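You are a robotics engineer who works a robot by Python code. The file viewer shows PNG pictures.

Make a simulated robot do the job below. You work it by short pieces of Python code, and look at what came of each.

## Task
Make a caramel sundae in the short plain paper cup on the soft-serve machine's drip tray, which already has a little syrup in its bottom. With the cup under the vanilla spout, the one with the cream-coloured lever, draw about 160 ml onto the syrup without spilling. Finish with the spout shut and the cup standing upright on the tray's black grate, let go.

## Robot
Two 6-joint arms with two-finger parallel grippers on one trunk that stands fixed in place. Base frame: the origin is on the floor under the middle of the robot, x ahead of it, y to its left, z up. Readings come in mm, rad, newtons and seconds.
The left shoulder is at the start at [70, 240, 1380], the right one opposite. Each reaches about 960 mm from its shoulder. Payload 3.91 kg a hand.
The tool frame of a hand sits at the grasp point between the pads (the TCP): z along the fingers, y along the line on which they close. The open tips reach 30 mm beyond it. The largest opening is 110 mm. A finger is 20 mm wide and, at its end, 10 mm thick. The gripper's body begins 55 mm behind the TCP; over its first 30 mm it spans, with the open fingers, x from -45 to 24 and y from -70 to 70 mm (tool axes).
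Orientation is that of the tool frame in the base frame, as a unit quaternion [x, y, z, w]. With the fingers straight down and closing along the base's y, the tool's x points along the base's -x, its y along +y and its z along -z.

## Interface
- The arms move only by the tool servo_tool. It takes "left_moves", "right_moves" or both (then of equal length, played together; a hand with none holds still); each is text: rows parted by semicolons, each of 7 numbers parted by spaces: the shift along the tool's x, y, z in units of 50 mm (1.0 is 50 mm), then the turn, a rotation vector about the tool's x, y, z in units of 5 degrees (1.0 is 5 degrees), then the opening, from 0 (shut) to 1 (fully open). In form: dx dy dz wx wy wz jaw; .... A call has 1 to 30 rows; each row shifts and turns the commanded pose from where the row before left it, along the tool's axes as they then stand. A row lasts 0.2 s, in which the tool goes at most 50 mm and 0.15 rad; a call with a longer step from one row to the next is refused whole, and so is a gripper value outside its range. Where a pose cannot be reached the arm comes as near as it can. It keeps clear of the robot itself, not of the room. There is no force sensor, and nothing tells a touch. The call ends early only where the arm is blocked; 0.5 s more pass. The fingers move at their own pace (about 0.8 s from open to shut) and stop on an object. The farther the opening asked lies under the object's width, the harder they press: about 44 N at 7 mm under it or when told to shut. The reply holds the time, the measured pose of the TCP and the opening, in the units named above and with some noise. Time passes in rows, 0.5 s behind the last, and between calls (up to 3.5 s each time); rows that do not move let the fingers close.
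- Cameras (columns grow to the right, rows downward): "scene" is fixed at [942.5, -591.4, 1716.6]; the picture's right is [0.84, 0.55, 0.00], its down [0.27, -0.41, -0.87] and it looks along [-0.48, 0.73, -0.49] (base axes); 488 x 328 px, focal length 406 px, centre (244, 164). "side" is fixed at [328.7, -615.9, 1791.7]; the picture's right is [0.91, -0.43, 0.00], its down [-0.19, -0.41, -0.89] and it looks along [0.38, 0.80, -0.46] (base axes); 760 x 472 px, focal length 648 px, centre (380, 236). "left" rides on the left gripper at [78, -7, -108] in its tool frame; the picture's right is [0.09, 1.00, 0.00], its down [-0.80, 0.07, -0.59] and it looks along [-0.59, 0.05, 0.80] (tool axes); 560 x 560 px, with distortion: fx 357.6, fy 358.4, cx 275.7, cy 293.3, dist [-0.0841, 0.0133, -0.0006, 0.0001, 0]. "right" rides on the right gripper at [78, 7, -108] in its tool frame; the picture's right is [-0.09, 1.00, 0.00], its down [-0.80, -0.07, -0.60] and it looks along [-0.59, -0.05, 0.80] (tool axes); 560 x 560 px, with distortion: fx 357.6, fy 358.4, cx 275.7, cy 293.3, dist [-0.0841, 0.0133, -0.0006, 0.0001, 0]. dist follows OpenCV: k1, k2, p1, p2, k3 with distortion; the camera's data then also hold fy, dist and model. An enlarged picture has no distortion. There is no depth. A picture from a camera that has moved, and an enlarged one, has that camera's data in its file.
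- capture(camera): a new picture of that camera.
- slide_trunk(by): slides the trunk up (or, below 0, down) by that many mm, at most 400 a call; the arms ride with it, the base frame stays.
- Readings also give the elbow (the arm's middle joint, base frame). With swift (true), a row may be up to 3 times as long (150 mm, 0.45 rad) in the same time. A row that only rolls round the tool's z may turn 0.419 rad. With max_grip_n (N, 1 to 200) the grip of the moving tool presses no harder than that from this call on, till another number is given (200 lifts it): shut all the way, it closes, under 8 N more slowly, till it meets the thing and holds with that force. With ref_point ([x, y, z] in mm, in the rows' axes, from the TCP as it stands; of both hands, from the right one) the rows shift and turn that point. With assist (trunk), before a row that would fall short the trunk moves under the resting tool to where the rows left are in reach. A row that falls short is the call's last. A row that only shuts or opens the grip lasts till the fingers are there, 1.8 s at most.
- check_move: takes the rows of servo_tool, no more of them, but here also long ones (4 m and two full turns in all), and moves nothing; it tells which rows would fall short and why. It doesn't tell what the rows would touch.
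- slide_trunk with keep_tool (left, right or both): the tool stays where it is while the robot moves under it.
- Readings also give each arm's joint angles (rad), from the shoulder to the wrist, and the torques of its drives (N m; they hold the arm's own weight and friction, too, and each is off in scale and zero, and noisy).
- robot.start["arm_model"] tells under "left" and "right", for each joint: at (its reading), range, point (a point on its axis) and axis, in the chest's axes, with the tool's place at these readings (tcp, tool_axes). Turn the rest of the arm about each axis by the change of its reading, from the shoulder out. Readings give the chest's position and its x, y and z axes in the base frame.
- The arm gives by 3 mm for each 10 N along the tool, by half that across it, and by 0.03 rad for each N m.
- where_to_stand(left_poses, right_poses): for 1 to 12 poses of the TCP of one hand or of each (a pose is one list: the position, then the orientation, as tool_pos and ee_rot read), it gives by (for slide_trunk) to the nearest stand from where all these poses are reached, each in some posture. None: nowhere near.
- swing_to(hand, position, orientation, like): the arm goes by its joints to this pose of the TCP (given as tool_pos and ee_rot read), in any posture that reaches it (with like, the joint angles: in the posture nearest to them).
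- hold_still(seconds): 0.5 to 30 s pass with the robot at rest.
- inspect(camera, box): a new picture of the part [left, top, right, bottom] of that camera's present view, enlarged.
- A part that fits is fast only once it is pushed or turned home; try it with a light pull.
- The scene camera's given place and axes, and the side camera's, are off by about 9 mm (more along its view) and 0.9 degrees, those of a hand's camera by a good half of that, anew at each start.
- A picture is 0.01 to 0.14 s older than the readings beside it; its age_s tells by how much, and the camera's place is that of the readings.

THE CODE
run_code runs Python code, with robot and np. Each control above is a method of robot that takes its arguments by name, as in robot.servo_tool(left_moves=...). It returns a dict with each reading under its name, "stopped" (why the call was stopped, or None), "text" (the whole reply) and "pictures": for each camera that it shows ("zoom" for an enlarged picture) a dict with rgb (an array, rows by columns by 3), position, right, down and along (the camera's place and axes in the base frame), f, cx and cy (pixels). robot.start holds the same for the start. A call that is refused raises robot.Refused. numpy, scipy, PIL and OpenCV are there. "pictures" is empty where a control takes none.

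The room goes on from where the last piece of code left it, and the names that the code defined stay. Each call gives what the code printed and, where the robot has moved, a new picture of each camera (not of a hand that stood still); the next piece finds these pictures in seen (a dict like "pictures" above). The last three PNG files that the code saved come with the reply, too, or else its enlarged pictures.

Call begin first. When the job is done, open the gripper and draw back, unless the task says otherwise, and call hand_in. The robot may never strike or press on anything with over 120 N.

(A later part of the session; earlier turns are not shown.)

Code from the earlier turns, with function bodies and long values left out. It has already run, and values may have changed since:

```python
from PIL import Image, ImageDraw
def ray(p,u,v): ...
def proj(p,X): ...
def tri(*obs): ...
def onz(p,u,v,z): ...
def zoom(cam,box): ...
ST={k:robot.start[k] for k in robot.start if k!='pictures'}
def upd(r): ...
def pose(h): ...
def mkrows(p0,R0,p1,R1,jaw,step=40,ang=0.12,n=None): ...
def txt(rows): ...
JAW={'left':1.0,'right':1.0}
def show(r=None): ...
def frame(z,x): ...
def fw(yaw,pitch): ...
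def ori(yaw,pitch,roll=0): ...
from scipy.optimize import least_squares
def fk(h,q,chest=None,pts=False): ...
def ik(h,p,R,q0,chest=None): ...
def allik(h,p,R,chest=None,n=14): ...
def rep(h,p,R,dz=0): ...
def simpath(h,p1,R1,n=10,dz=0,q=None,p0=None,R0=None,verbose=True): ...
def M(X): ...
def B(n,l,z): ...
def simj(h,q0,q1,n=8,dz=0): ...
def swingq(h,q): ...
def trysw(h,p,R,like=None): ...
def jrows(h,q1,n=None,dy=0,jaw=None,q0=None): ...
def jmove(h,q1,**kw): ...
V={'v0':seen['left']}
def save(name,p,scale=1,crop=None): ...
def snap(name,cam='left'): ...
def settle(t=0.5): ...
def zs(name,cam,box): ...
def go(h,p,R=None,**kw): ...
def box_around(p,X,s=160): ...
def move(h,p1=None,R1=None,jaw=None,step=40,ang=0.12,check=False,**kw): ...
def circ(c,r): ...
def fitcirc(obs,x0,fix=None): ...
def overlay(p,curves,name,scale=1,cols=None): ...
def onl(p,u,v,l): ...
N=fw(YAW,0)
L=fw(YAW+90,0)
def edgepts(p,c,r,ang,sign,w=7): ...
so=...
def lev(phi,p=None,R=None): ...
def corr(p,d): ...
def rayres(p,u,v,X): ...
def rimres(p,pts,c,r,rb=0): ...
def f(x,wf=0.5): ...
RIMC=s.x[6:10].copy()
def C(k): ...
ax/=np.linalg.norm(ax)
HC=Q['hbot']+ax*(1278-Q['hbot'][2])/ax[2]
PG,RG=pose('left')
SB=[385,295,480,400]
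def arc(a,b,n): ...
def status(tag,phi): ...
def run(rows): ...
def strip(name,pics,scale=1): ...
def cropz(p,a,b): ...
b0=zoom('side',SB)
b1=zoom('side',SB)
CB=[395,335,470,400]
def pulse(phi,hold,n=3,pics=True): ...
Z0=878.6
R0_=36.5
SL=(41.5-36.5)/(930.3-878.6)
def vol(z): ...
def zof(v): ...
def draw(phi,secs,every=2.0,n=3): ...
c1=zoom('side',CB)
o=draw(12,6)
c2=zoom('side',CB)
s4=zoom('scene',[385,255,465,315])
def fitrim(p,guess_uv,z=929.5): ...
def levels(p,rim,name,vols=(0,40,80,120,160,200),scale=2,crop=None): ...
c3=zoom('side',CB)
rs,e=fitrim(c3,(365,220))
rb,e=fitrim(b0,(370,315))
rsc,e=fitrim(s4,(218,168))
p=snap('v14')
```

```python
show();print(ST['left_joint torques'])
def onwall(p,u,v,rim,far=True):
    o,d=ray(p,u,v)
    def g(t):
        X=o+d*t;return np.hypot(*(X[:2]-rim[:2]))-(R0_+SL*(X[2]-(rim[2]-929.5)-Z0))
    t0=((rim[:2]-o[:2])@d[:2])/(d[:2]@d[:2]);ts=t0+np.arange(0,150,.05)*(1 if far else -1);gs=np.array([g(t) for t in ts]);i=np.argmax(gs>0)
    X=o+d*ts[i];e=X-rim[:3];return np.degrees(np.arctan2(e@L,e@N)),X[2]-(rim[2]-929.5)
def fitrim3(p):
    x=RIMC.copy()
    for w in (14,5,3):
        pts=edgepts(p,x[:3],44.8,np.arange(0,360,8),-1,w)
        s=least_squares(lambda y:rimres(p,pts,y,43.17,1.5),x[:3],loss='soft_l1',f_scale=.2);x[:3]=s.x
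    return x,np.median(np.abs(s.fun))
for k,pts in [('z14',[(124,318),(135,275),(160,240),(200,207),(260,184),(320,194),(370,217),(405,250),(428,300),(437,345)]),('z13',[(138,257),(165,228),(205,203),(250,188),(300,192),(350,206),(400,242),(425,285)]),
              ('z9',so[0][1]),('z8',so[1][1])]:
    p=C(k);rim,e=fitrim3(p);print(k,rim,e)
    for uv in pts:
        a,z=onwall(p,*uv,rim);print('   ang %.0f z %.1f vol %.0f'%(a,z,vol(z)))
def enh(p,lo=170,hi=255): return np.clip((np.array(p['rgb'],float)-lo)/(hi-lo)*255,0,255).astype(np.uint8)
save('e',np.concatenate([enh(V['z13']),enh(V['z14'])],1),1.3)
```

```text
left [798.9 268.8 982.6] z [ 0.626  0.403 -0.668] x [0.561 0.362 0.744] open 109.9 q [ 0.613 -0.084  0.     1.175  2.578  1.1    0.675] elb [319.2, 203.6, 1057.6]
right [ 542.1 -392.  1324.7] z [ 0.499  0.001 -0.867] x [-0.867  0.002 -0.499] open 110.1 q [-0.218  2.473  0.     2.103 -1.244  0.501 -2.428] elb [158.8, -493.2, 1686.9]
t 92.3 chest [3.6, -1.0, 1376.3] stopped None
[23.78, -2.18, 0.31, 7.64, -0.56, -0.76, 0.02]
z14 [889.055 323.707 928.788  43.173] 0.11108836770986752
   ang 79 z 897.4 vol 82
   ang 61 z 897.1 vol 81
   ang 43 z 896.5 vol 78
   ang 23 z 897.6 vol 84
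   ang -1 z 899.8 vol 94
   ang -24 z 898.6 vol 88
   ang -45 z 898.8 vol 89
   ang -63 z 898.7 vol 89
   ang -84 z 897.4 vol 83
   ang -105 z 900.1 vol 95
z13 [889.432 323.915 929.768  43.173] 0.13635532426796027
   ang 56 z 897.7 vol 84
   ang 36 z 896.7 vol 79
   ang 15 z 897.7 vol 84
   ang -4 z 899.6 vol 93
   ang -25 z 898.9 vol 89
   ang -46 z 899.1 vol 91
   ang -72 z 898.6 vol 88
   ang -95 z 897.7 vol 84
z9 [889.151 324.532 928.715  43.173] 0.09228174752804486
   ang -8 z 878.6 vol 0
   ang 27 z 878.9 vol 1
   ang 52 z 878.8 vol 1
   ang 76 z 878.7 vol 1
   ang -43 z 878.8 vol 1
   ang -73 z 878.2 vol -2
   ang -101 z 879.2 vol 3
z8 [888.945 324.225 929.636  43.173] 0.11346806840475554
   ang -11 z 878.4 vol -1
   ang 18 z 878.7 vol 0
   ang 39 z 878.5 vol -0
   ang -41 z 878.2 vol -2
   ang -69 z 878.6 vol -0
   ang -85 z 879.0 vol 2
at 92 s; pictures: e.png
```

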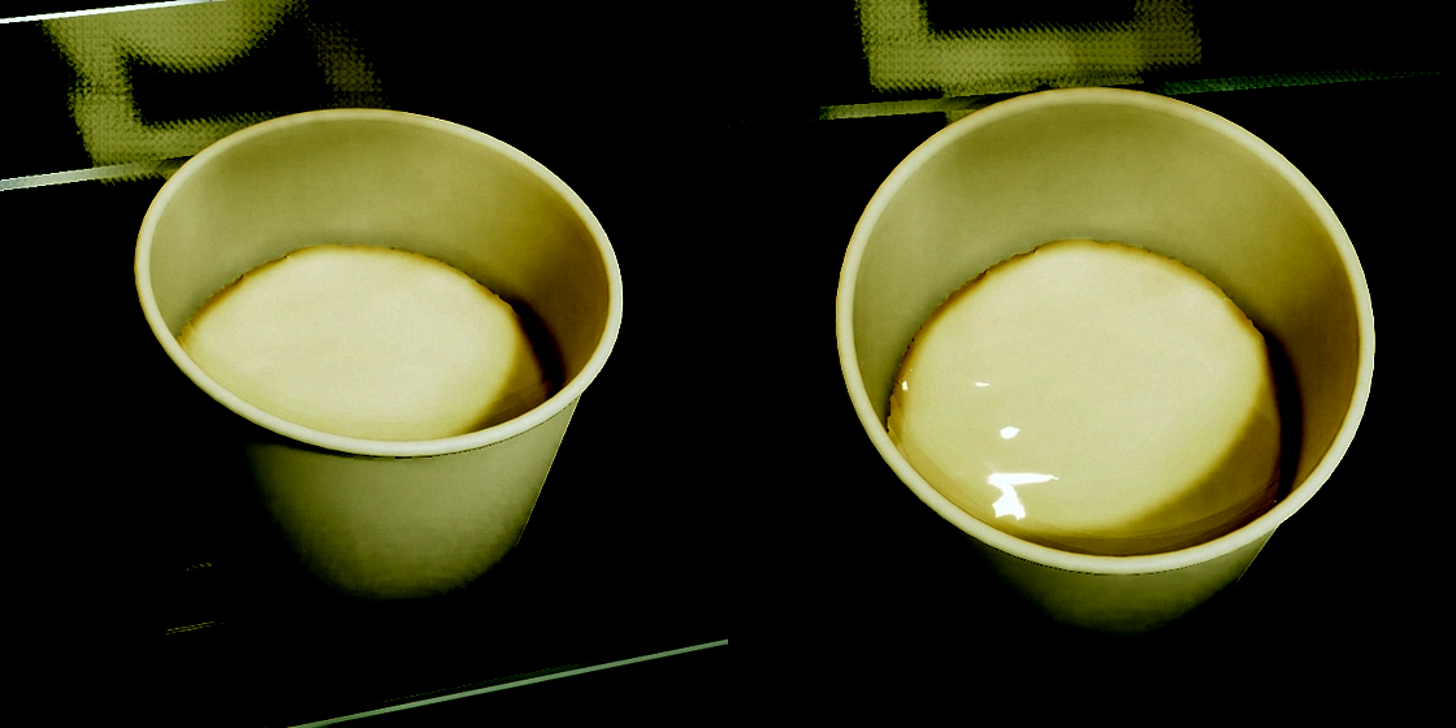

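```python
la,e=tri((C('z3a'),204,514),(C('z4a'),162,373),(C('z5a'),126,487));print('lamp end',M(la),e)
lb,e=tri((C('v3'),214,274),(C('z4a'),154,493),(C('v5'),194,277));print('lamp end',M(lb),e)
p=C('z14');rim,_=fitrim3(p)
for uv in [(216,392),(212,370),(245,368),(216,332),(195,296)]:
    X=onz(p,*uv,901);a=p['position']-X;b=(la+lb)/2-X;nn=a/np.linalg.norm(a)+b/np.linalg.norm(b);nn/=np.linalg.norm(nn)
    print(uv,'at',M(X-rim[:3])[:2],'normal',M(nn),'slope',np.degrees(np.arccos(nn[2])))
go('left',[725,255,1070.],ori(27,15))
go('left',[725,250,1200.],ori(19,13),jaw=42/110)
RG=frame(fw(17,13),ax); PG=HC-RG.apply([0,0,6])
go('left',PG-RG.apply([0,0,60]),RG)
p=snap('v15')
```

```text
lamp end [ 907.164 -387.634 1084.051] [0.549 0.55  0.332]
lamp end [ 906.865 -331.154 1083.498] [0.319 1.145 0.83 ]
(216, 392) at [-17.095  18.507] normal [-0.06   0.118  0.991] slope 7.59711333875756
(212, 370) at [-11.368  18.658] normal [-0.084  0.117  0.99 ] slope 8.282309521660865
(245, 368) at [-11.737  10.756] normal [-0.083  0.155  0.984] slope 10.141161170486104
(216, 332) at [-1.645 16.321] normal [-0.124  0.128  0.984] slope 10.298570037170887
(195, 296) at [ 8.351 20.027] normal [-0.166  0.11   0.98 ] slope 11.478228483443408
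settled [ 723.9  251.9 1074.7] err [-1.1 -3.1  4.7] [-0.124  0.027  0.332] q [ 0.33  -0.178  0.     1.648  2.321  0.805  0.604] elb [219.7, 166.0, 1003.5]
settled [ 726.2  251.5 1198.9] err [ 1.2  1.5 -1.1] [ 0.321  0.133 -0.209] q [ 0.452 -0.143  0.     1.845  2.644  0.981  0.246] elb [265.3, 184.1, 1020.8]
settled [ 752.7  228.4 1293.7] err [0.471 2.516 0.853] [-0.355 -0.144  0.045] q [ 0.656 -0.188  0.     1.812  2.662  1.133  0.117] elb [334.2, 164.2, 1071.2]
at 100 s; pictures: scene, left, side
```

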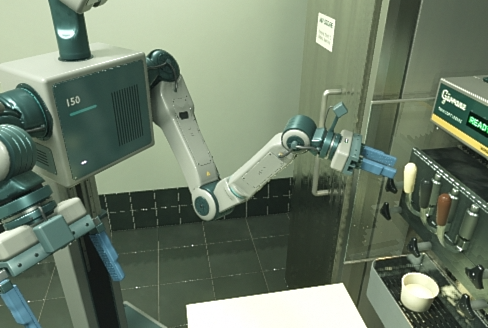

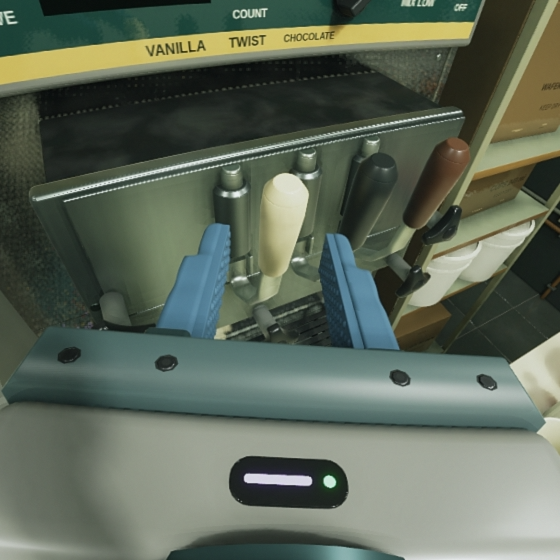

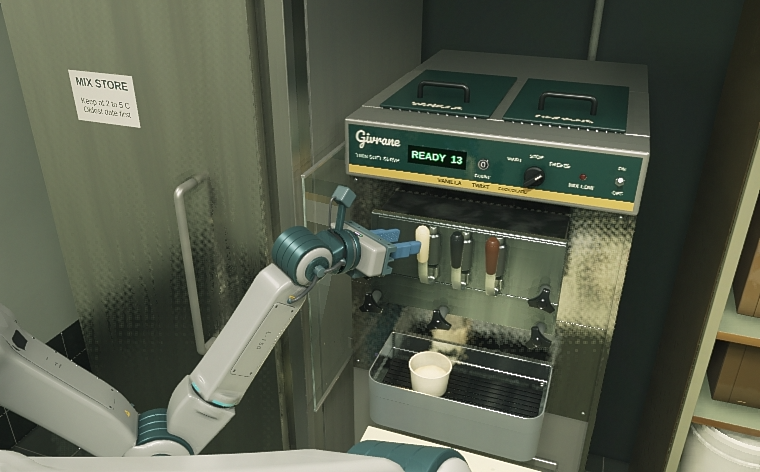

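```python
go('left',PG,RG,step=15)
if np.linalg.norm(pose('left')[0]-PG)>2.5: go('left',PG,RG)
r=upd(robot.servo_tool(left_moves='0 0 0 0 0 0 0',max_grip_n=25));JAW['left']=0
settle();print(ST['left_opening'],pose('left')[0],ST['left_joint torques'])
assert 20<ST['left_opening']<27
PG,RG=pose('left')
o=draw(12,3.5,every=1.75)
settle(2);status('rest',0)
c4=zoom('side',CB);s5=zoom('scene',[385,255,465,315])
strip('s',[cropz(b,200,520) for b in o+[zoom('side',SB)]])
levels(c4,rs,'o1',vols=(80,100,120,140,160,180),scale=3,crop=(190,100,540,340))
levels(s5,rsc,'o2',vols=(80,100,120,140,160,180),scale=4,crop=(100,80,340,260))
```

```text
settled [ 809.6  241.6 1279.5] err [ 1.463 -1.377  0.15 ] [0.089 0.174 0.002] q [ 0.73  -0.124  0.     1.614  2.683  1.033  0.194] elb [353.0, 188.9, 1087.2]
23.7 [ 809.9  241.4 1279. ] [23.4, -2.15, 0.12, 6.31, -0.27, -0.9, -0.07]
pull t 105.1 perr(n,l,z) [-0.888  1.515  1.332] aerr [-0.135 -0.17   0.15 ] open 23.7 tq [18.9, -4.91, 0.53, 6.02, -0.02, -0.61, -0.11]
held t 108.7 perr(n,l,z) [-1.1    1.587  1.132] aerr [ 0.025 -0.145  0.144] open 23.7 tq [20.49, -4.37, 0.08, 5.61, -0.06, -0.58, 0.06]
back t 109.9 perr(n,l,z) [-2.391  2.558 -0.7  ] aerr [-0.136 -0.183  0.018] open 23.7 tq [22.35, -3.3, 0.33, 5.29, 0.33, -0.57, -0.12]
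rest t 113.4 perr(n,l,z) [-2.391  2.558 -0.7  ] aerr [-0.159 -0.024  0.019] open 23.7 tq [22.77, -3.62, 0.38, 5.59, 0.22, -0.77, -0.11]
at 113 s; pictures: scene, left, side, s.png, o1.png, o2.png
```

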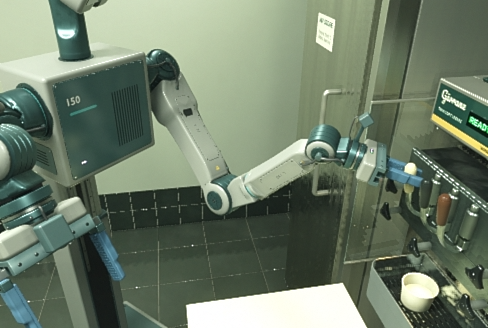

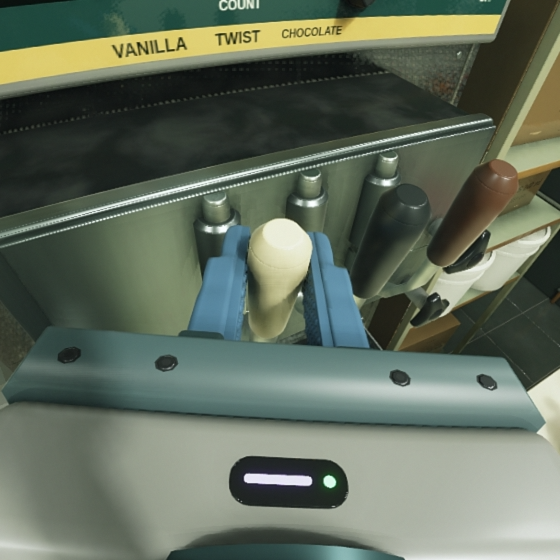

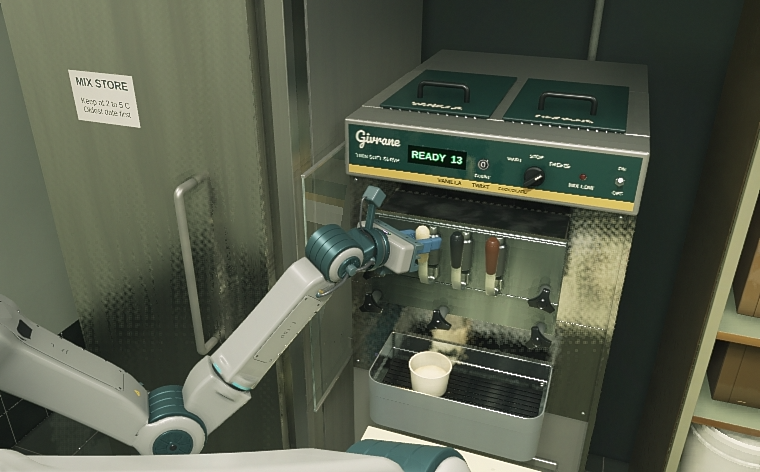

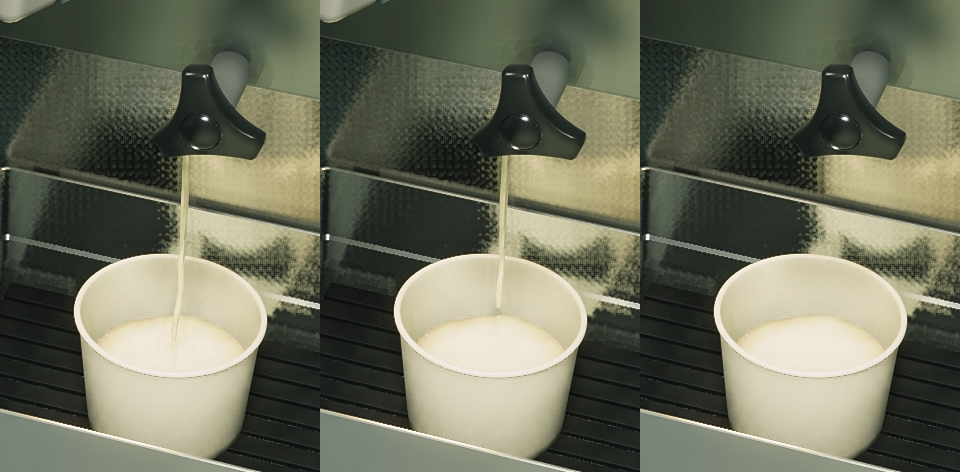

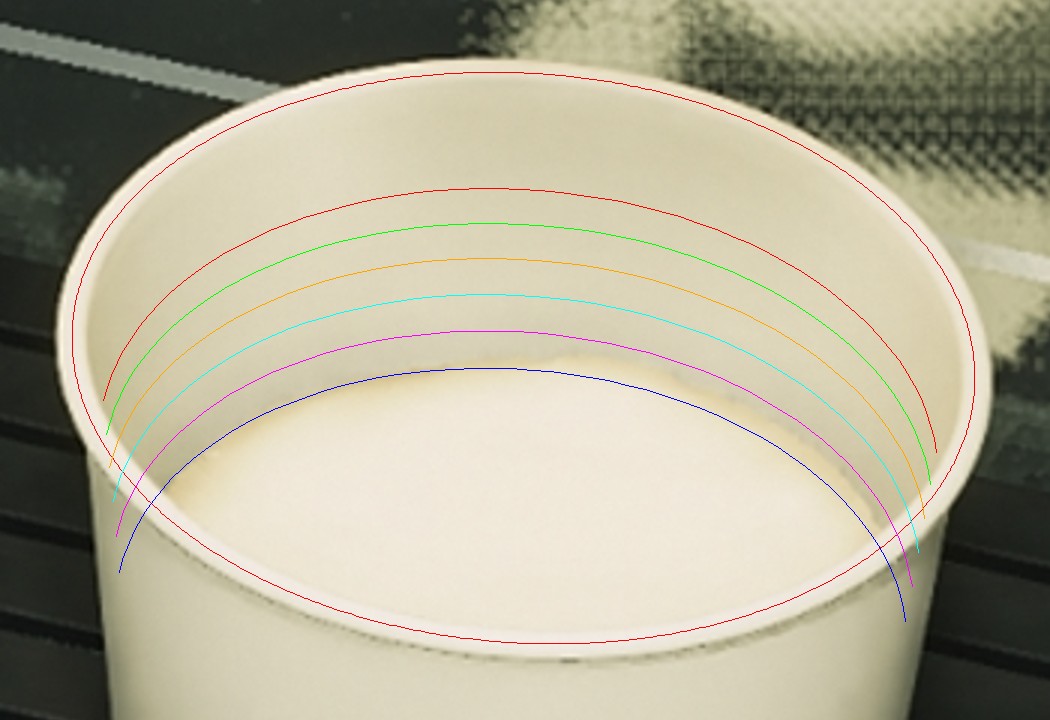

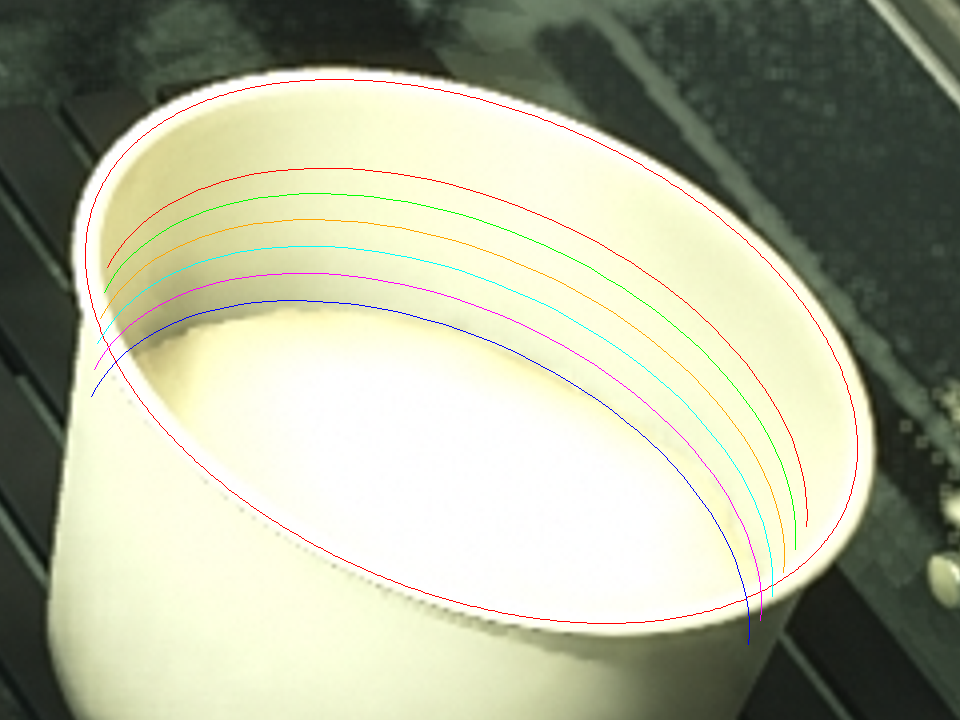

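```python
def release():
    move('left',jaw=42/110);settle()
    go('left',PG-RG.apply([0,0,60]),RG,step=20)
    z=zoom('left',[170,60,390,280])
    go('left',[725,250,1200.],ori(19,13),jaw=1.0)
    return z
pp,_=pose('left');move('left',pp+N*2.0,RG);settle();status('seat',0)
V['z16']=release()
go('left',[725,255,1070.],ori(27,15))
p=snap('v17');zs('z17','left',box_around(p,RIMC[:3]-[0,0,25],130))
go('left',[800,265,990.],ori(33,42))
p=snap('v18');zs('z18','left',box_around(p,RIMC[:3]-[0,0,20],190))
save('e',np.concatenate([enh(V['z17']),enh(V['z18'])],1),1.3);save('a',np.concatenate([V['z17']['rgb'],V['z18']['rgb']],1),1.3);save('b',V['z16'])
```

```text
seat t 114.5 perr(n,l,z) [-2.391  2.558 -0.7  ] aerr [-0.159 -0.024  0.019] open 23.7 tq [24.41, -1.54, 0.23, 5.83, -0.46, -1.24, -0.12]
settled [ 753.3  223.6 1294.5] err [-0.781 -0.506  1.891] [-0.07  -0.012  0.089] q [ 0.658 -0.206  0.     1.81   2.641  1.136  0.106] elb [331.9, 156.8, 1070.4]
settled [ 721.9  251.7 1196.9] err [-3.1  1.7 -3.1] [ 0.196  0.112 -0.597] q [ 0.44  -0.14   0.     1.857  2.653  0.979  0.241] elb [259.6, 183.0, 1018.4]
settled [ 728.4  253.3 1072.9] err [ 3.4 -1.7  2.9] [ 0.159 -0.164  0.212] q [ 0.337 -0.173  0.     1.632  2.313  0.794  0.618] elb [220.5, 171.6, 1003.2]
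settled [799.9 266.1 987.8] err [-0.1  1.1 -2.2] [-0.233 -0.067 -0.161] q [ 0.618 -0.089  0.     1.178  2.574  1.11   0.674] elb [321.1, 203.0, 1053.7]
at 125 s; pictures: scene, left, side, e.png, a.png, b.png
```

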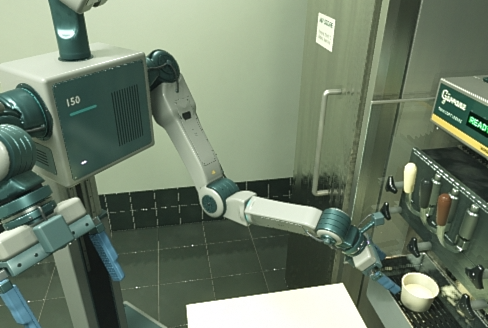

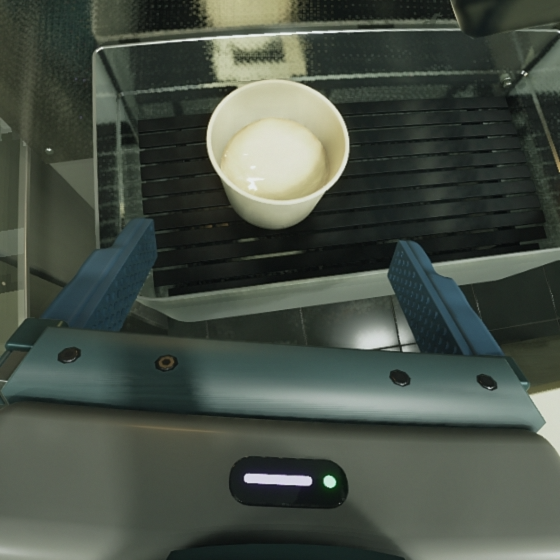

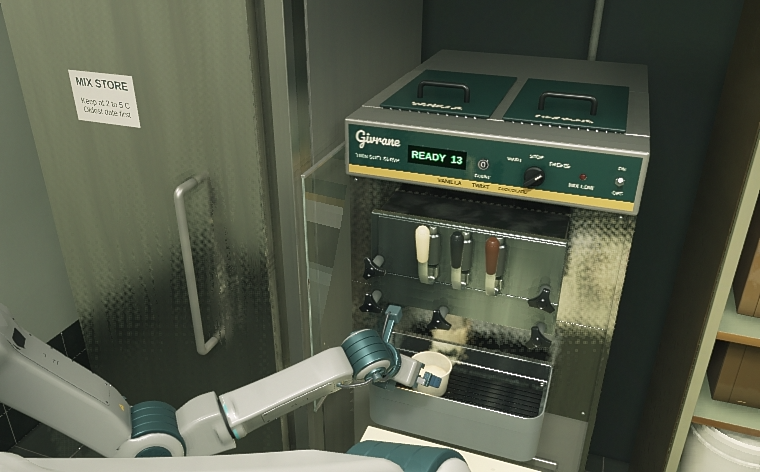

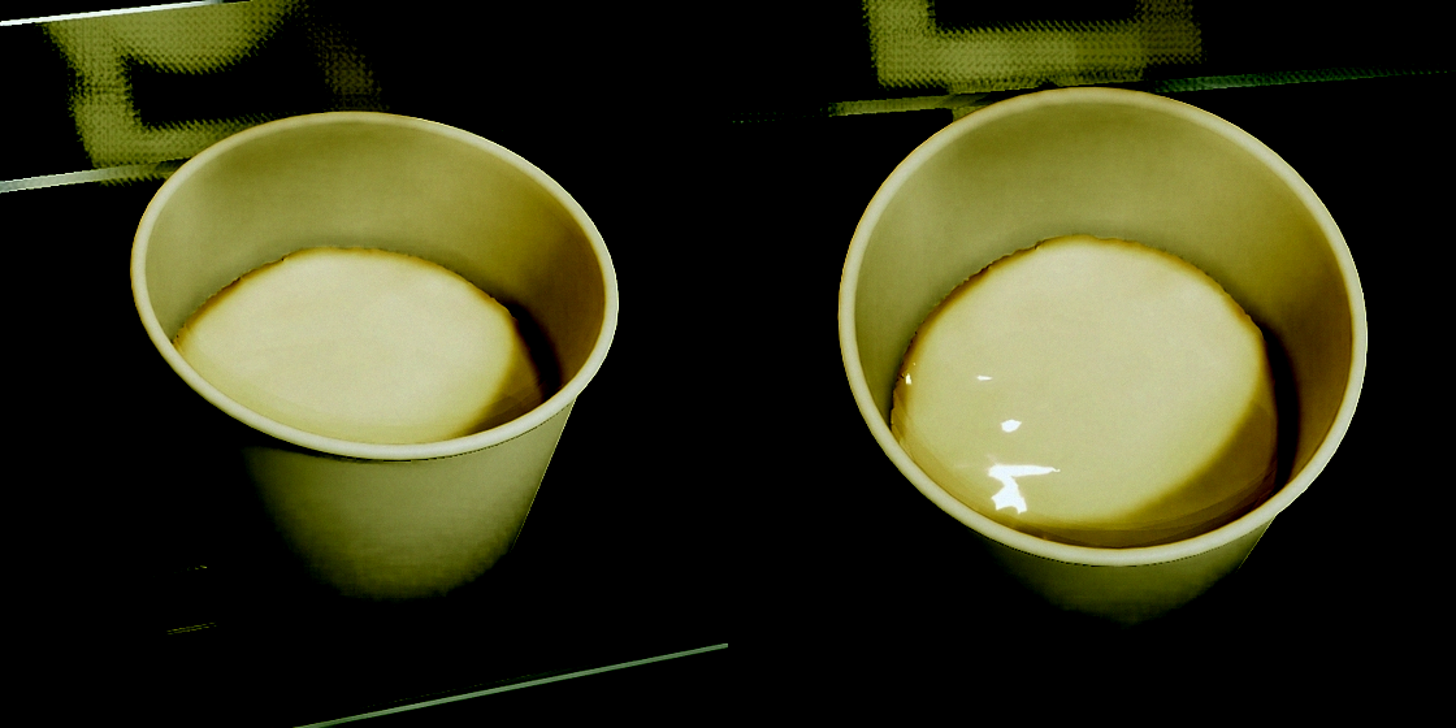

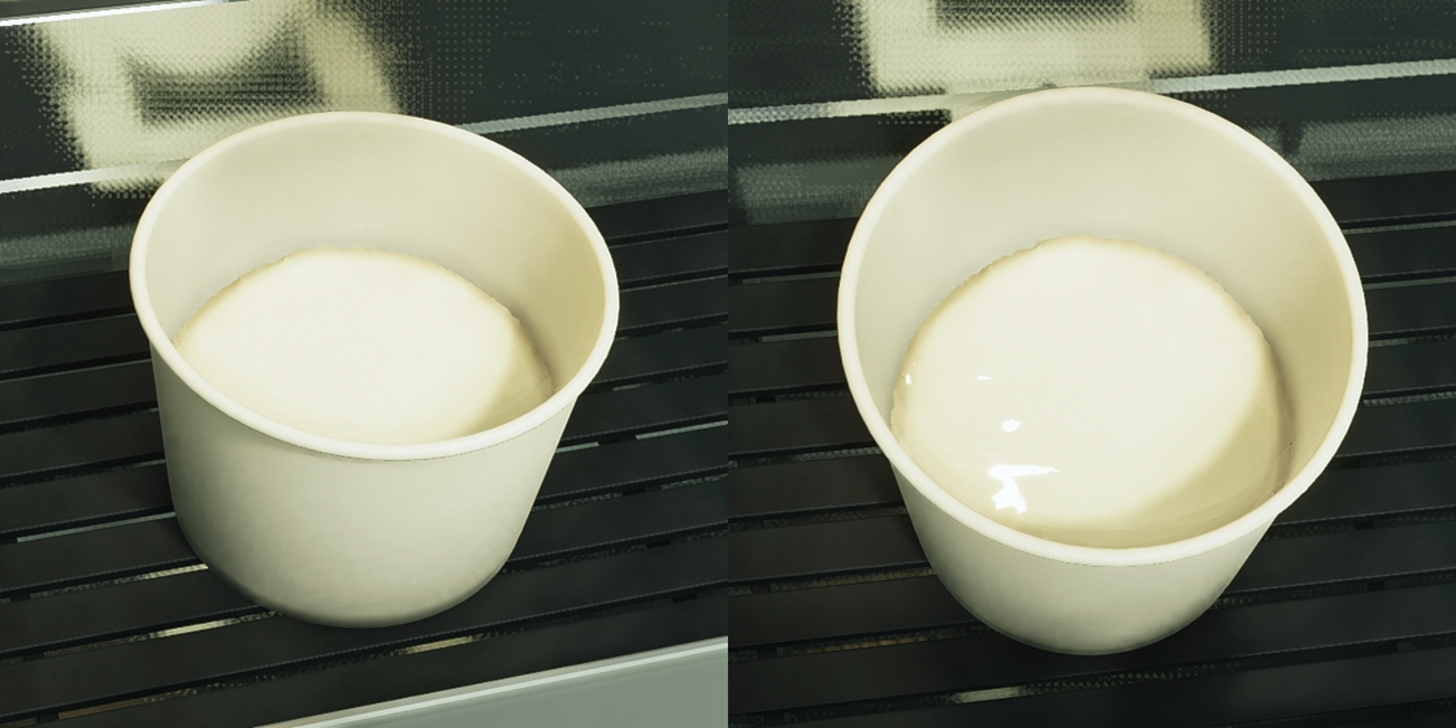

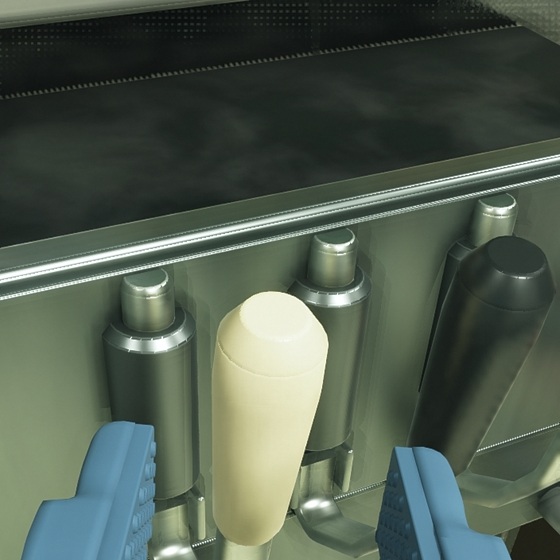

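```python
import glob,os
fs=sorted(glob.glob('*zoom*.png'));print(fs[-32:])
cand=[]
for f_ in fs:
    a=np.array(Image.open(f_).convert('RGB'))
    if a.shape==b0['rgb'].shape and np.abs(a.astype(float)-b0['rgb']).mean()<8: cand.append((f_,a))
print([c[0] for c in cand])
tiles=[]
for f_,a in cand:
    d=np.abs(a.astype(float)-b0['rgb']).mean(2)
    s_=d[185:215,365:400].mean(0)
    if s_.max()>20:
        print(f_,np.round(a[200:206,372:398].mean((0,2))).astype(int))
        tiles.append(a[150:390,335:425])
save('t',np.concatenate(tiles,1),2.4)
print(os.listdir('.')[-5:])
```

```text
[]
[]
Traceback (most recent call last):
  File "code50", line 16, in <module>
    save('t',np.concatenate(tiles,1),2.4)
             ~~~~~~~~~~~~~~^^^^^^^^^
ValueError: need at least one array to concatenate
at 125 s; pictures: none, as the robot has not moved
```

```python
print(os.getcwd(),sorted(os.listdir('.'))[:60])
for pat in ('/workdir/**/*zoom*.png',): print(sorted(glob.glob(pat,recursive=True))[-30:])
tiles=[]
for nme,b in [('6deg',b1),('last1',o[0]),('last2',o[1])]:
    a=b['rgb'];print(nme,np.round(a[200:206,372:398].mean((0,2))).astype(int));tiles.append(a[150:390,325:425])
save('t',np.concatenate(tiles,1),4)
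```

```text
/workdir/runs/start0 ['.link', '.mark', '.new', '.shown', 'a.png', 'b.png', 'c.png', 'e.png', 'l.png', 'now.json', 'o0.png', 'o1.png', 'o2.png', 'pics', 'printed.txt', 's.png', 'sc.png', 'v1.png', 'v11.png', 'v2.png']
['/workdir/runs/start0/pics/116_zoom.png', '/workdir/runs/start0/pics/117_zoom.png', '/workdir/runs/start0/pics/123_zoom.png', '/workdir/runs/start0/pics/128_zoom.png', '/workdir/runs/start0/pics/139_zoom.png', '/workdir/runs/start0/pics/149_zoom.png', '/workdir/runs/start0/pics/152_zoom.png', '/workdir/runs/start0/pics/155_zoom.png', '/workdir/runs/start0/pics/158_zoom.png', '/workdir/runs/start0/pics/162_zoom.png', '/workdir/runs/start0/pics/163_zoom.png', '/workdir/runs/start0/pics/165_zoom.png', '/workdir/runs/start0/pics/168_zoom.png', '/workdir/runs/start0/pics/170_zoom.png', '/workdir/runs/start0/pics/172_zoom.png', '/workdir/runs/start0/pics/175_zoom.png', '/workdir/runs/start0/pics/176_zoom.png', '/workdir/runs/start0/pics/177_zoom.png', '/workdir/runs/start0/pics/179_zoom.png', '/workdir/runs/start0/pics/188_zoom.png', '/workdir/runs/start0/pics/195_zoom.png', '/workdir/runs/start0/pics/200_zoom.png', '/workdir/runs/start0/pics/217_zoom.png', '/workdir/runs/start0/pics/219_zoom.png', '/workdir/runs/start0/pics/223_zoom.png', '/workdir/runs/start0/pics/224_zoom.png', '/workdir/runs/start0/pics/225_zoom.png', '/workdir/runs/start0/pics/233_zoom.png', '/workdir/runs/start0/pics/240_zoom.png', '/workdir/runs/start0/pics/245_zoom.png']
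6deg [122 121 117 115 117 108 104 124 197 187 191 195 161 150  74  77  74  71  72  70  73  58  59  61  60  64]
last1 [110 110 104 103 104 104  96  85  88 199 197 189 167 168 164 166 118  60  67  69  68  72  72  72  57  62]
last2 [110 110 105 105 108 105  95 127 183 182 189 190 187 150 157 127  68  67  70  69  72  72  71  58  60  61]
at 125 s; pictures: t.png
```

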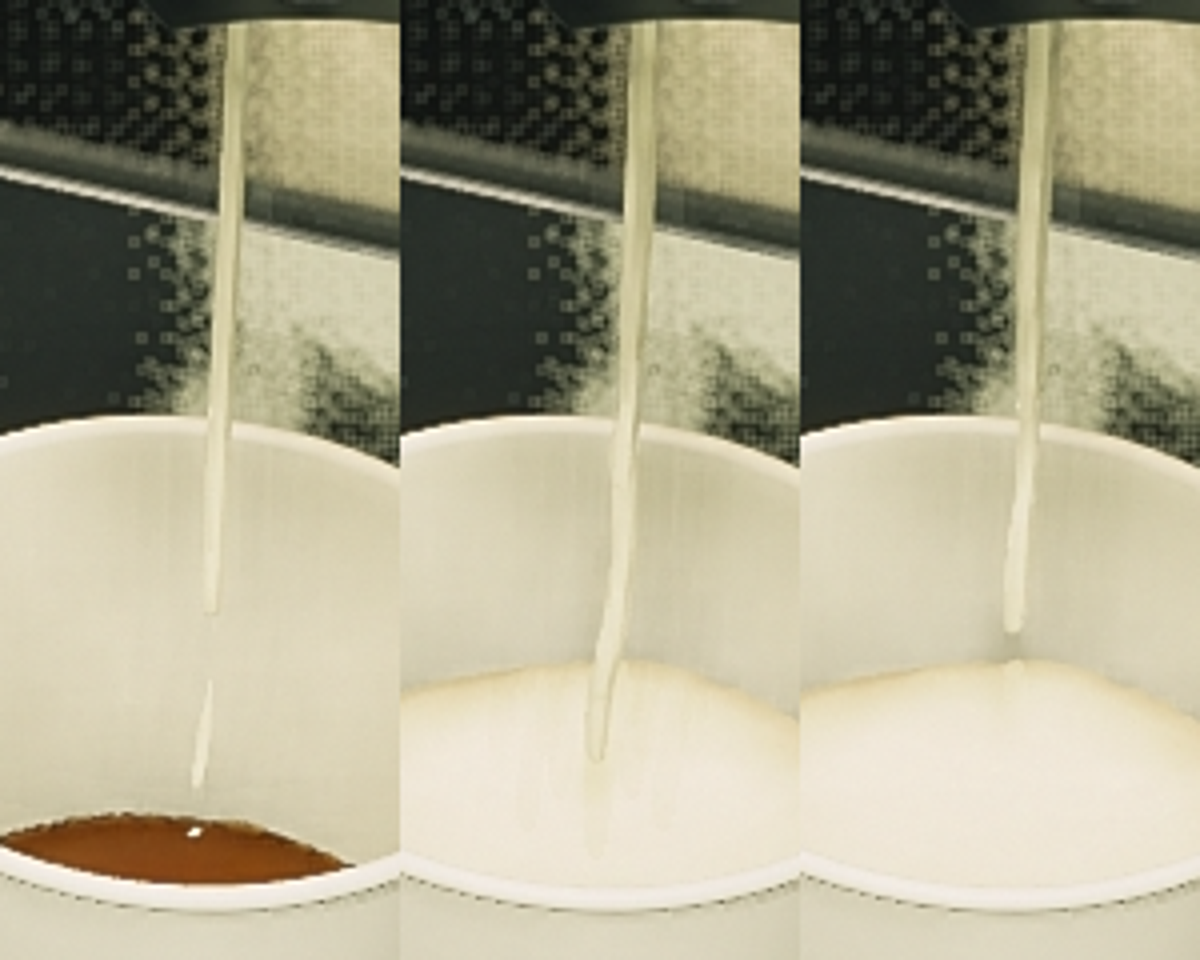

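```python
tiles=[]
for n_ in (152,158,168,170,172,217,219):
    a=np.array(Image.open('pics/%d_zoom.png'%n_).convert('RGB'))
    d=a.astype(float).mean(2)-b0['rgb'].astype(float).mean(2)
    print(n_,[int((np.abs(d[y,365:405])>30).sum()) for y in range(190,204,2)])
    tiles.append(a[150:390,335:425])
save('t',np.concatenate(tiles,1),2.4)
```

```text
152 [6, 6, 6, 6, 6, 7, 7]
158 [8, 7, 8, 8, 8, 8, 8]
168 [7, 6, 8, 9, 9, 10, 9]
170 [7, 7, 9, 9, 9, 9, 9]
172 [8, 7, 9, 9, 9, 9, 9]
217 [6, 6, 8, 8, 8, 8, 8]
219 [6, 6, 8, 8, 8, 9, 10]
at 125 s; pictures: t.png
```

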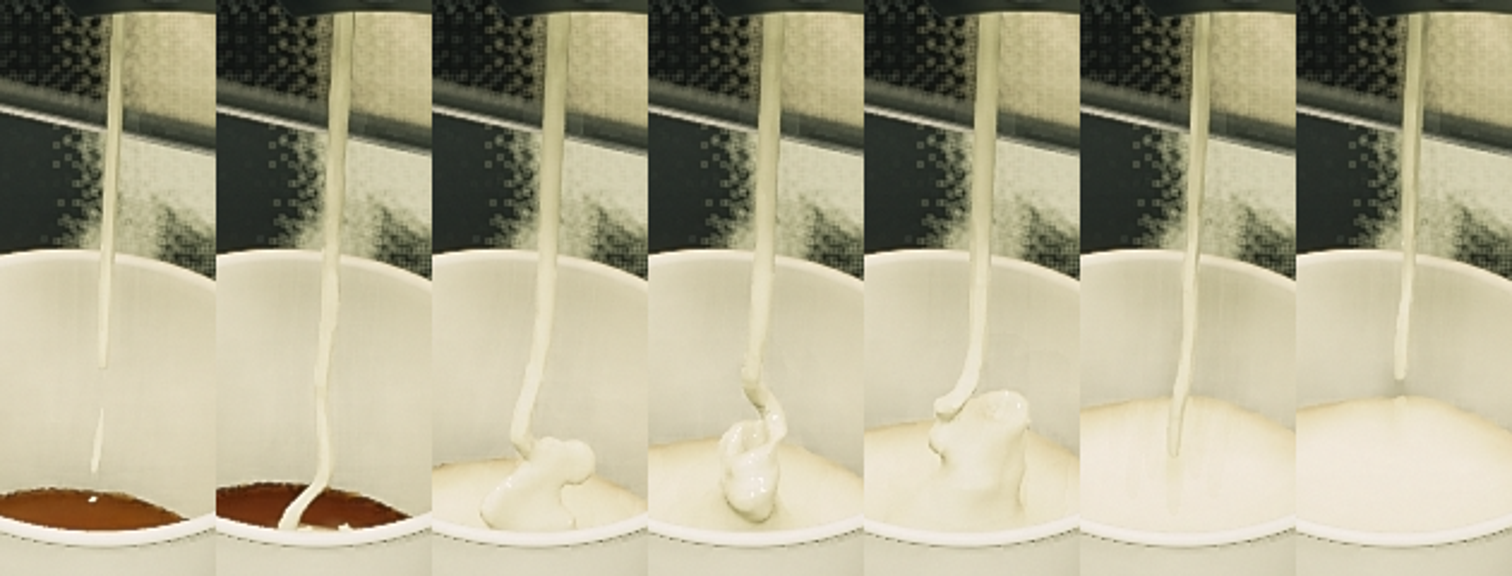

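```python
def regrasp():
    global PG,RG
    go('left',[725,250,1200.],ori(19,13),jaw=42/110)
    RG=frame(fw(17,13),ax); PG=HC-RG.apply([0,0,6])
    go('left',PG-RG.apply([0,0,60]),RG)
    if np.linalg.norm(pose('left')[0]-(PG-RG.apply([0,0,60])))>3: go('left',PG-RG.apply([0,0,60]),RG)
    go('left',PG,RG,step=15)
    if np.linalg.norm(pose('left')[0]-PG)>2.5: go('left',PG,RG)
    upd(robot.servo_tool(left_moves='0 0 0 0 0 0 0',max_grip_n=25));JAW['left']=0
    settle();print(ST['left_opening'],pose('left')[0],ST['left_joint torques'])
    assert 20<ST['left_opening']<27
    PG,RG=pose('left')
go('left',[725,255,1070.],ori(27,15))
regrasp()
SC=[380,235,470,315]
pre=zoom('side',SB);fr=[];fs_=[]
try:
    run(arc(0,13,3));status('pull',13);fr.append(zoom('side',SB));fs_.append(zoom('scene',SC))
    lp=robot.capture(camera='left')['pictures']['left']
    for i in range(2):
        settle(0.5);fr.append(zoom('side',SB));fs_.append(zoom('scene',SC))
finally:
    run(arc(13,0,3));status('back',0)
fr.append(zoom('side',SB));settle(1);fr.append(zoom('side',SB));settle(2);fr.append(zoom('side',SB))
save('t',np.concatenate([p['rgb'][150:400,268:474] for p in [pre]+fr[:2]],1),2.4)
save('t2',np.concatenate([p['rgb'][150:400,268:474] for p in fr[2:]],1),1.8)
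save('t3',np.concatenate([p['rgb'][:,100:400] for p in fs_],1),1.6)
```

```text
settled [ 723.5  253.2 1070.6] err [-1.5 -1.8  0.6] [0.062 0.331 0.391] q [ 0.326 -0.176  0.     1.639  2.311  0.801  0.616] elb [220.3, 169.5, 999.4]
settled [ 729.2  249.9 1197.5] err [ 4.2 -0.1 -2.5] [ 0.06  -0.146  0.004] q [ 0.454 -0.15   0.     1.834  2.63   0.97   0.257] elb [263.4, 178.5, 1020.3]
settled [ 751.4  226.7 1296.4] err [-0.829  0.816  3.553] [-0.02  -0.345 -0.165] q [ 0.654 -0.192  0.     1.822  2.665  1.134  0.105] elb [330.4, 161.6, 1071.0]
settled [ 752.7  224.6 1291.6] err [ 0.471 -1.284 -1.247] [-0.153  0.209  0.098] q [ 0.654 -0.197  0.     1.815  2.653  1.136  0.11 ] elb [332.3, 162.3, 1069.2]
settled [ 806.8  245.4 1280.6] err [-1.337  2.423  1.25 ] [-0.122  0.138  0.269] q [ 0.728 -0.117  0.     1.625  2.693  1.042  0.192] elb [356.7, 192.9, 1084.8]
settled [ 808.  241. 1278.] err [-0.137 -1.977 -1.35 ] [ 0.167 -0.149 -0.431] q [ 0.724 -0.12   0.     1.618  2.693  1.025  0.187] elb [355.4, 188.5, 1086.8]
23.5 [ 808.3  242.1 1278.3] [22.35, -2.95, 0.34, 6.44, -0.21, -0.64, -0.03]
pull t 138.5 perr(n,l,z) [-1.347 -1.234  1.183] aerr [ 0.007 -0.061  0.43 ] open 23.5 tq [19.1, -4.41, 0.74, 5.64, 0.08, -0.6, 0.0]
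back t 141.5 perr(n,l,z) [ 0.069 -0.354  0.5  ] aerr [-0.267 -0.295  0.183] open 23.5 tq [25.96, -3.08, 0.6, 8.35, -0.2, -1.78, -0.24]
at 145 s; pictures: scene, left, side, t.png, t2.png, t3.png
```

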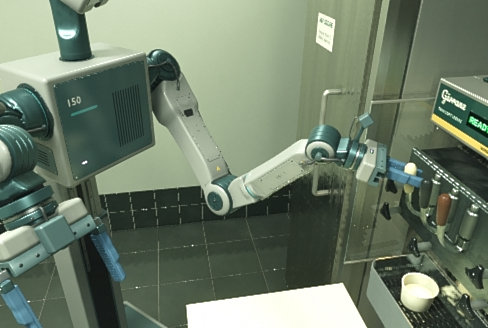

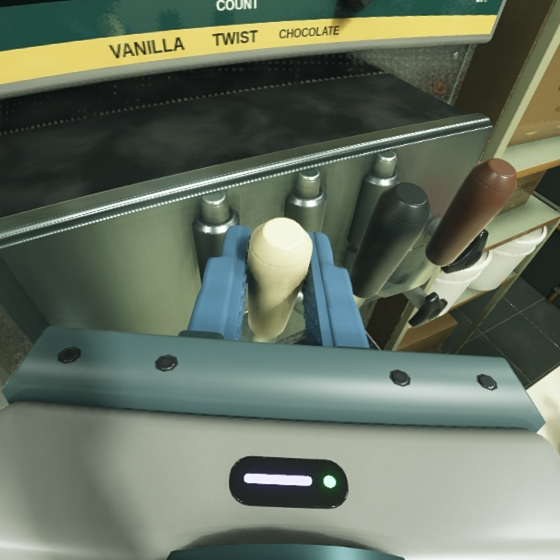

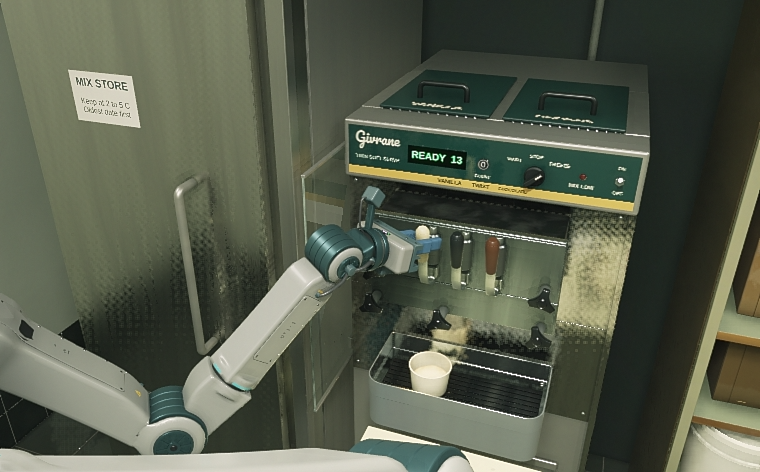

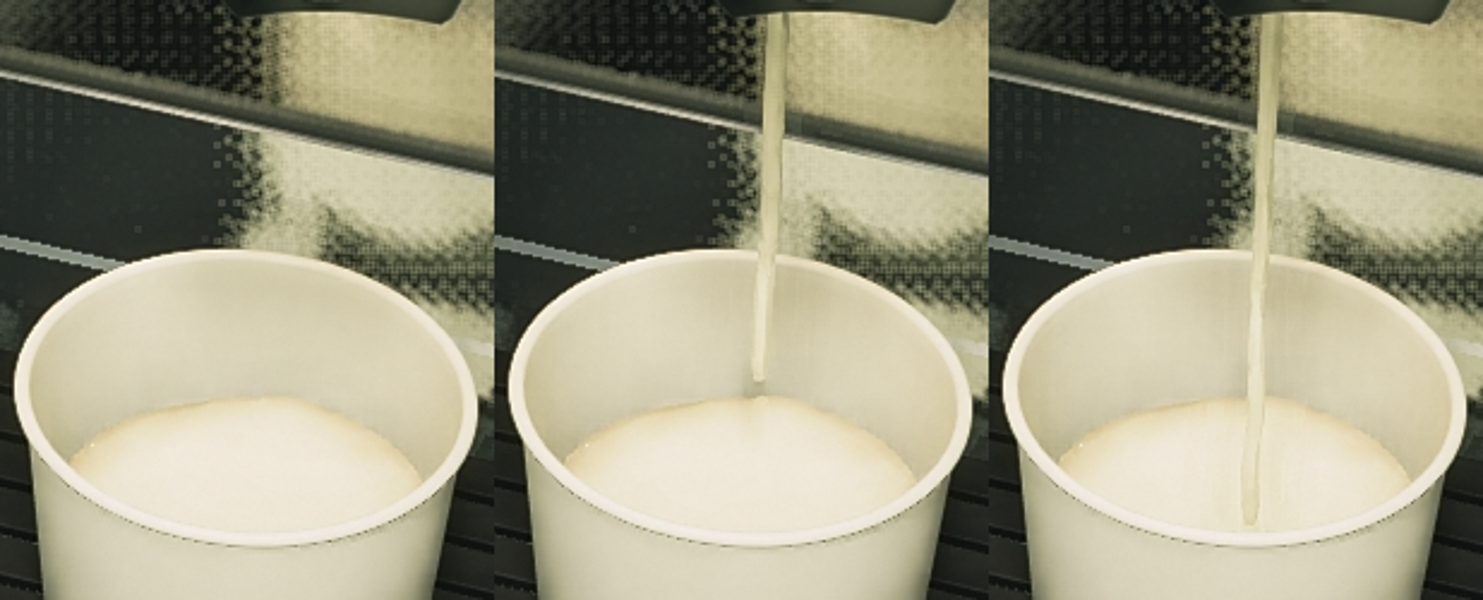

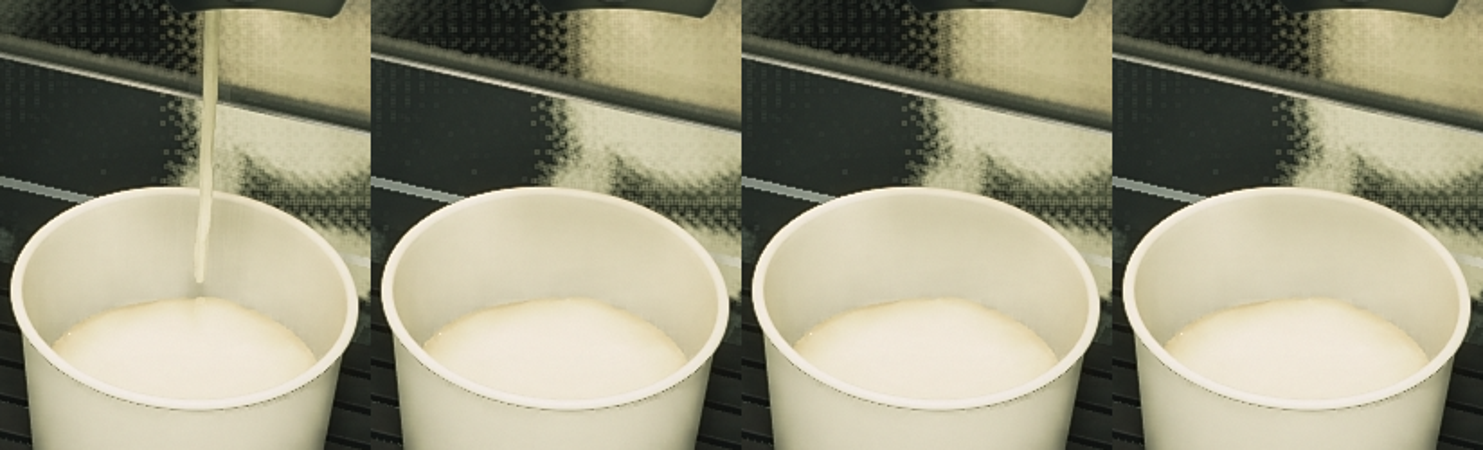

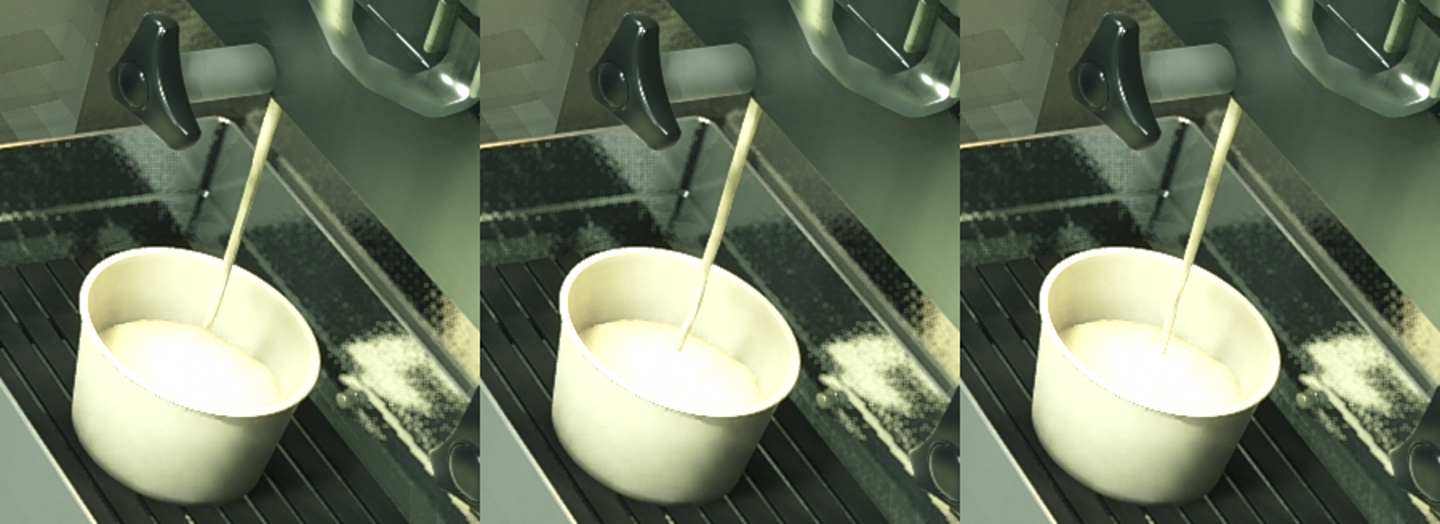

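```python
status('rest',0)
ld=lambda n_:np.array(Image.open('pics/%d_zoom.png'%n_).convert('RGB')).astype(float)
bg=np.mean([pre['rgb'],fr[-1]['rgb'],fr[-2]['rgb']],0)
def width(a,rows=range(186,206)):
    ws=[]
    for y in rows:
        d=(a[y,368:402]-bg[y,368:402]).mean(1);g=a[y,368:402].mean(1);b_=bg[y,368:402].mean(1)
        idx=np.where(d>25)[0]
        if len(idx)<3: continue
        i0,i1=idx[0],idx[-1]
        if i1-i0>13 or i0<2 or i1>31: continue
        fl=np.clip(d[i0-1:i0+1]/max(g[i0+1]-b_[i0],20),0,1).sum(); frr=np.clip(d[i1:i1+2]/max(g[i1-1]-b_[i1],20),0,1).sum()
        ws.append(i1-i0-1+fl+frr)
    return np.median(ws),len(ws)
ims=[('d0',ld(152)),('d1',ld(158)),('d2a',ld(168)),('d2b',ld(170)),('d2c',ld(172)),('d3a',ld(217)),('d3b',ld(219))]+[('d4%d'%i,fr[i]['rgb'].astype(float)) for i in range(3)]
for k,a in ims: print(k,width(a),width(a,range(206,222)))
save('t',np.concatenate([a[150:260,368:402] for k,a in ims],1),4.4)
# edge levels in draw 2
tl=[]
for k,n_ in [('after d1',162),('a',168),('b',170),('c',172),('end',177)]:
    p=dict(b0);p['rgb']=ld(n_)
    if p['rgb'].shape!=b0['rgb'].shape: continue
    levels(p,rb,'tmp',vols=(0,20,40,60,80,100),scale=3,crop=(280,295,465,385));tl.append(np.array(Image.open('tmp.png')))
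while len(tl)<6: tl.append(tl[0]*0)
save('t2',np.concatenate([np.concatenate(tl[i:i+2],1) for i in (0,2,4)],0),1.3);os.remove('tmp.png')
```

```text
rest t 144.5 perr(n,l,z) [ 0.069 -0.354  0.6  ] aerr [-0.3   -0.047  0.196] open 23.5 tq [30.8, -2.22, 0.34, 10.61, -0.58, -2.85, -0.03]
d0 (np.float64(5.968874471317703), 19) (np.float64(4.0), 5)
numpy/_core/fromnumeric.py:3860: RuntimeWarning: Mean of empty slice.
  return _methods._mean(a, axis=axis, dtype=dtype,
numpy/_core/_methods.py:144: RuntimeWarning: invalid value encountered in scalar divide
  ret = ret.dtype.type(ret / rcount)
d1 (np.float64(8.137049489255139), 20) (np.float64(nan), 0)
d2a (np.float64(8.679871073365394), 19) (np.float64(3.5453501722158434), 1)
d2b (np.float64(8.515550524748699), 19) (np.float64(nan), 0)
d2c (np.float64(8.991837917236008), 20) (np.float64(nan), 0)
d3a (np.float64(7.667919635796148), 19) (np.float64(3.132653061224489), 1)
d3b (np.float64(7.998702261321798), 19) (np.float64(4.25481639967936), 4)
d40 (np.float64(8.775447981134796), 20) (np.float64(3.4968240706918348), 2)
d41 (np.float64(7.7727811130436955), 19) (np.float64(3.4571055115823106), 3)
d42 (np.float64(7.931818181818182), 19) (np.float64(3.3346228239845255), 1)
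at 145 s; pictures: t.png, t2.png
```

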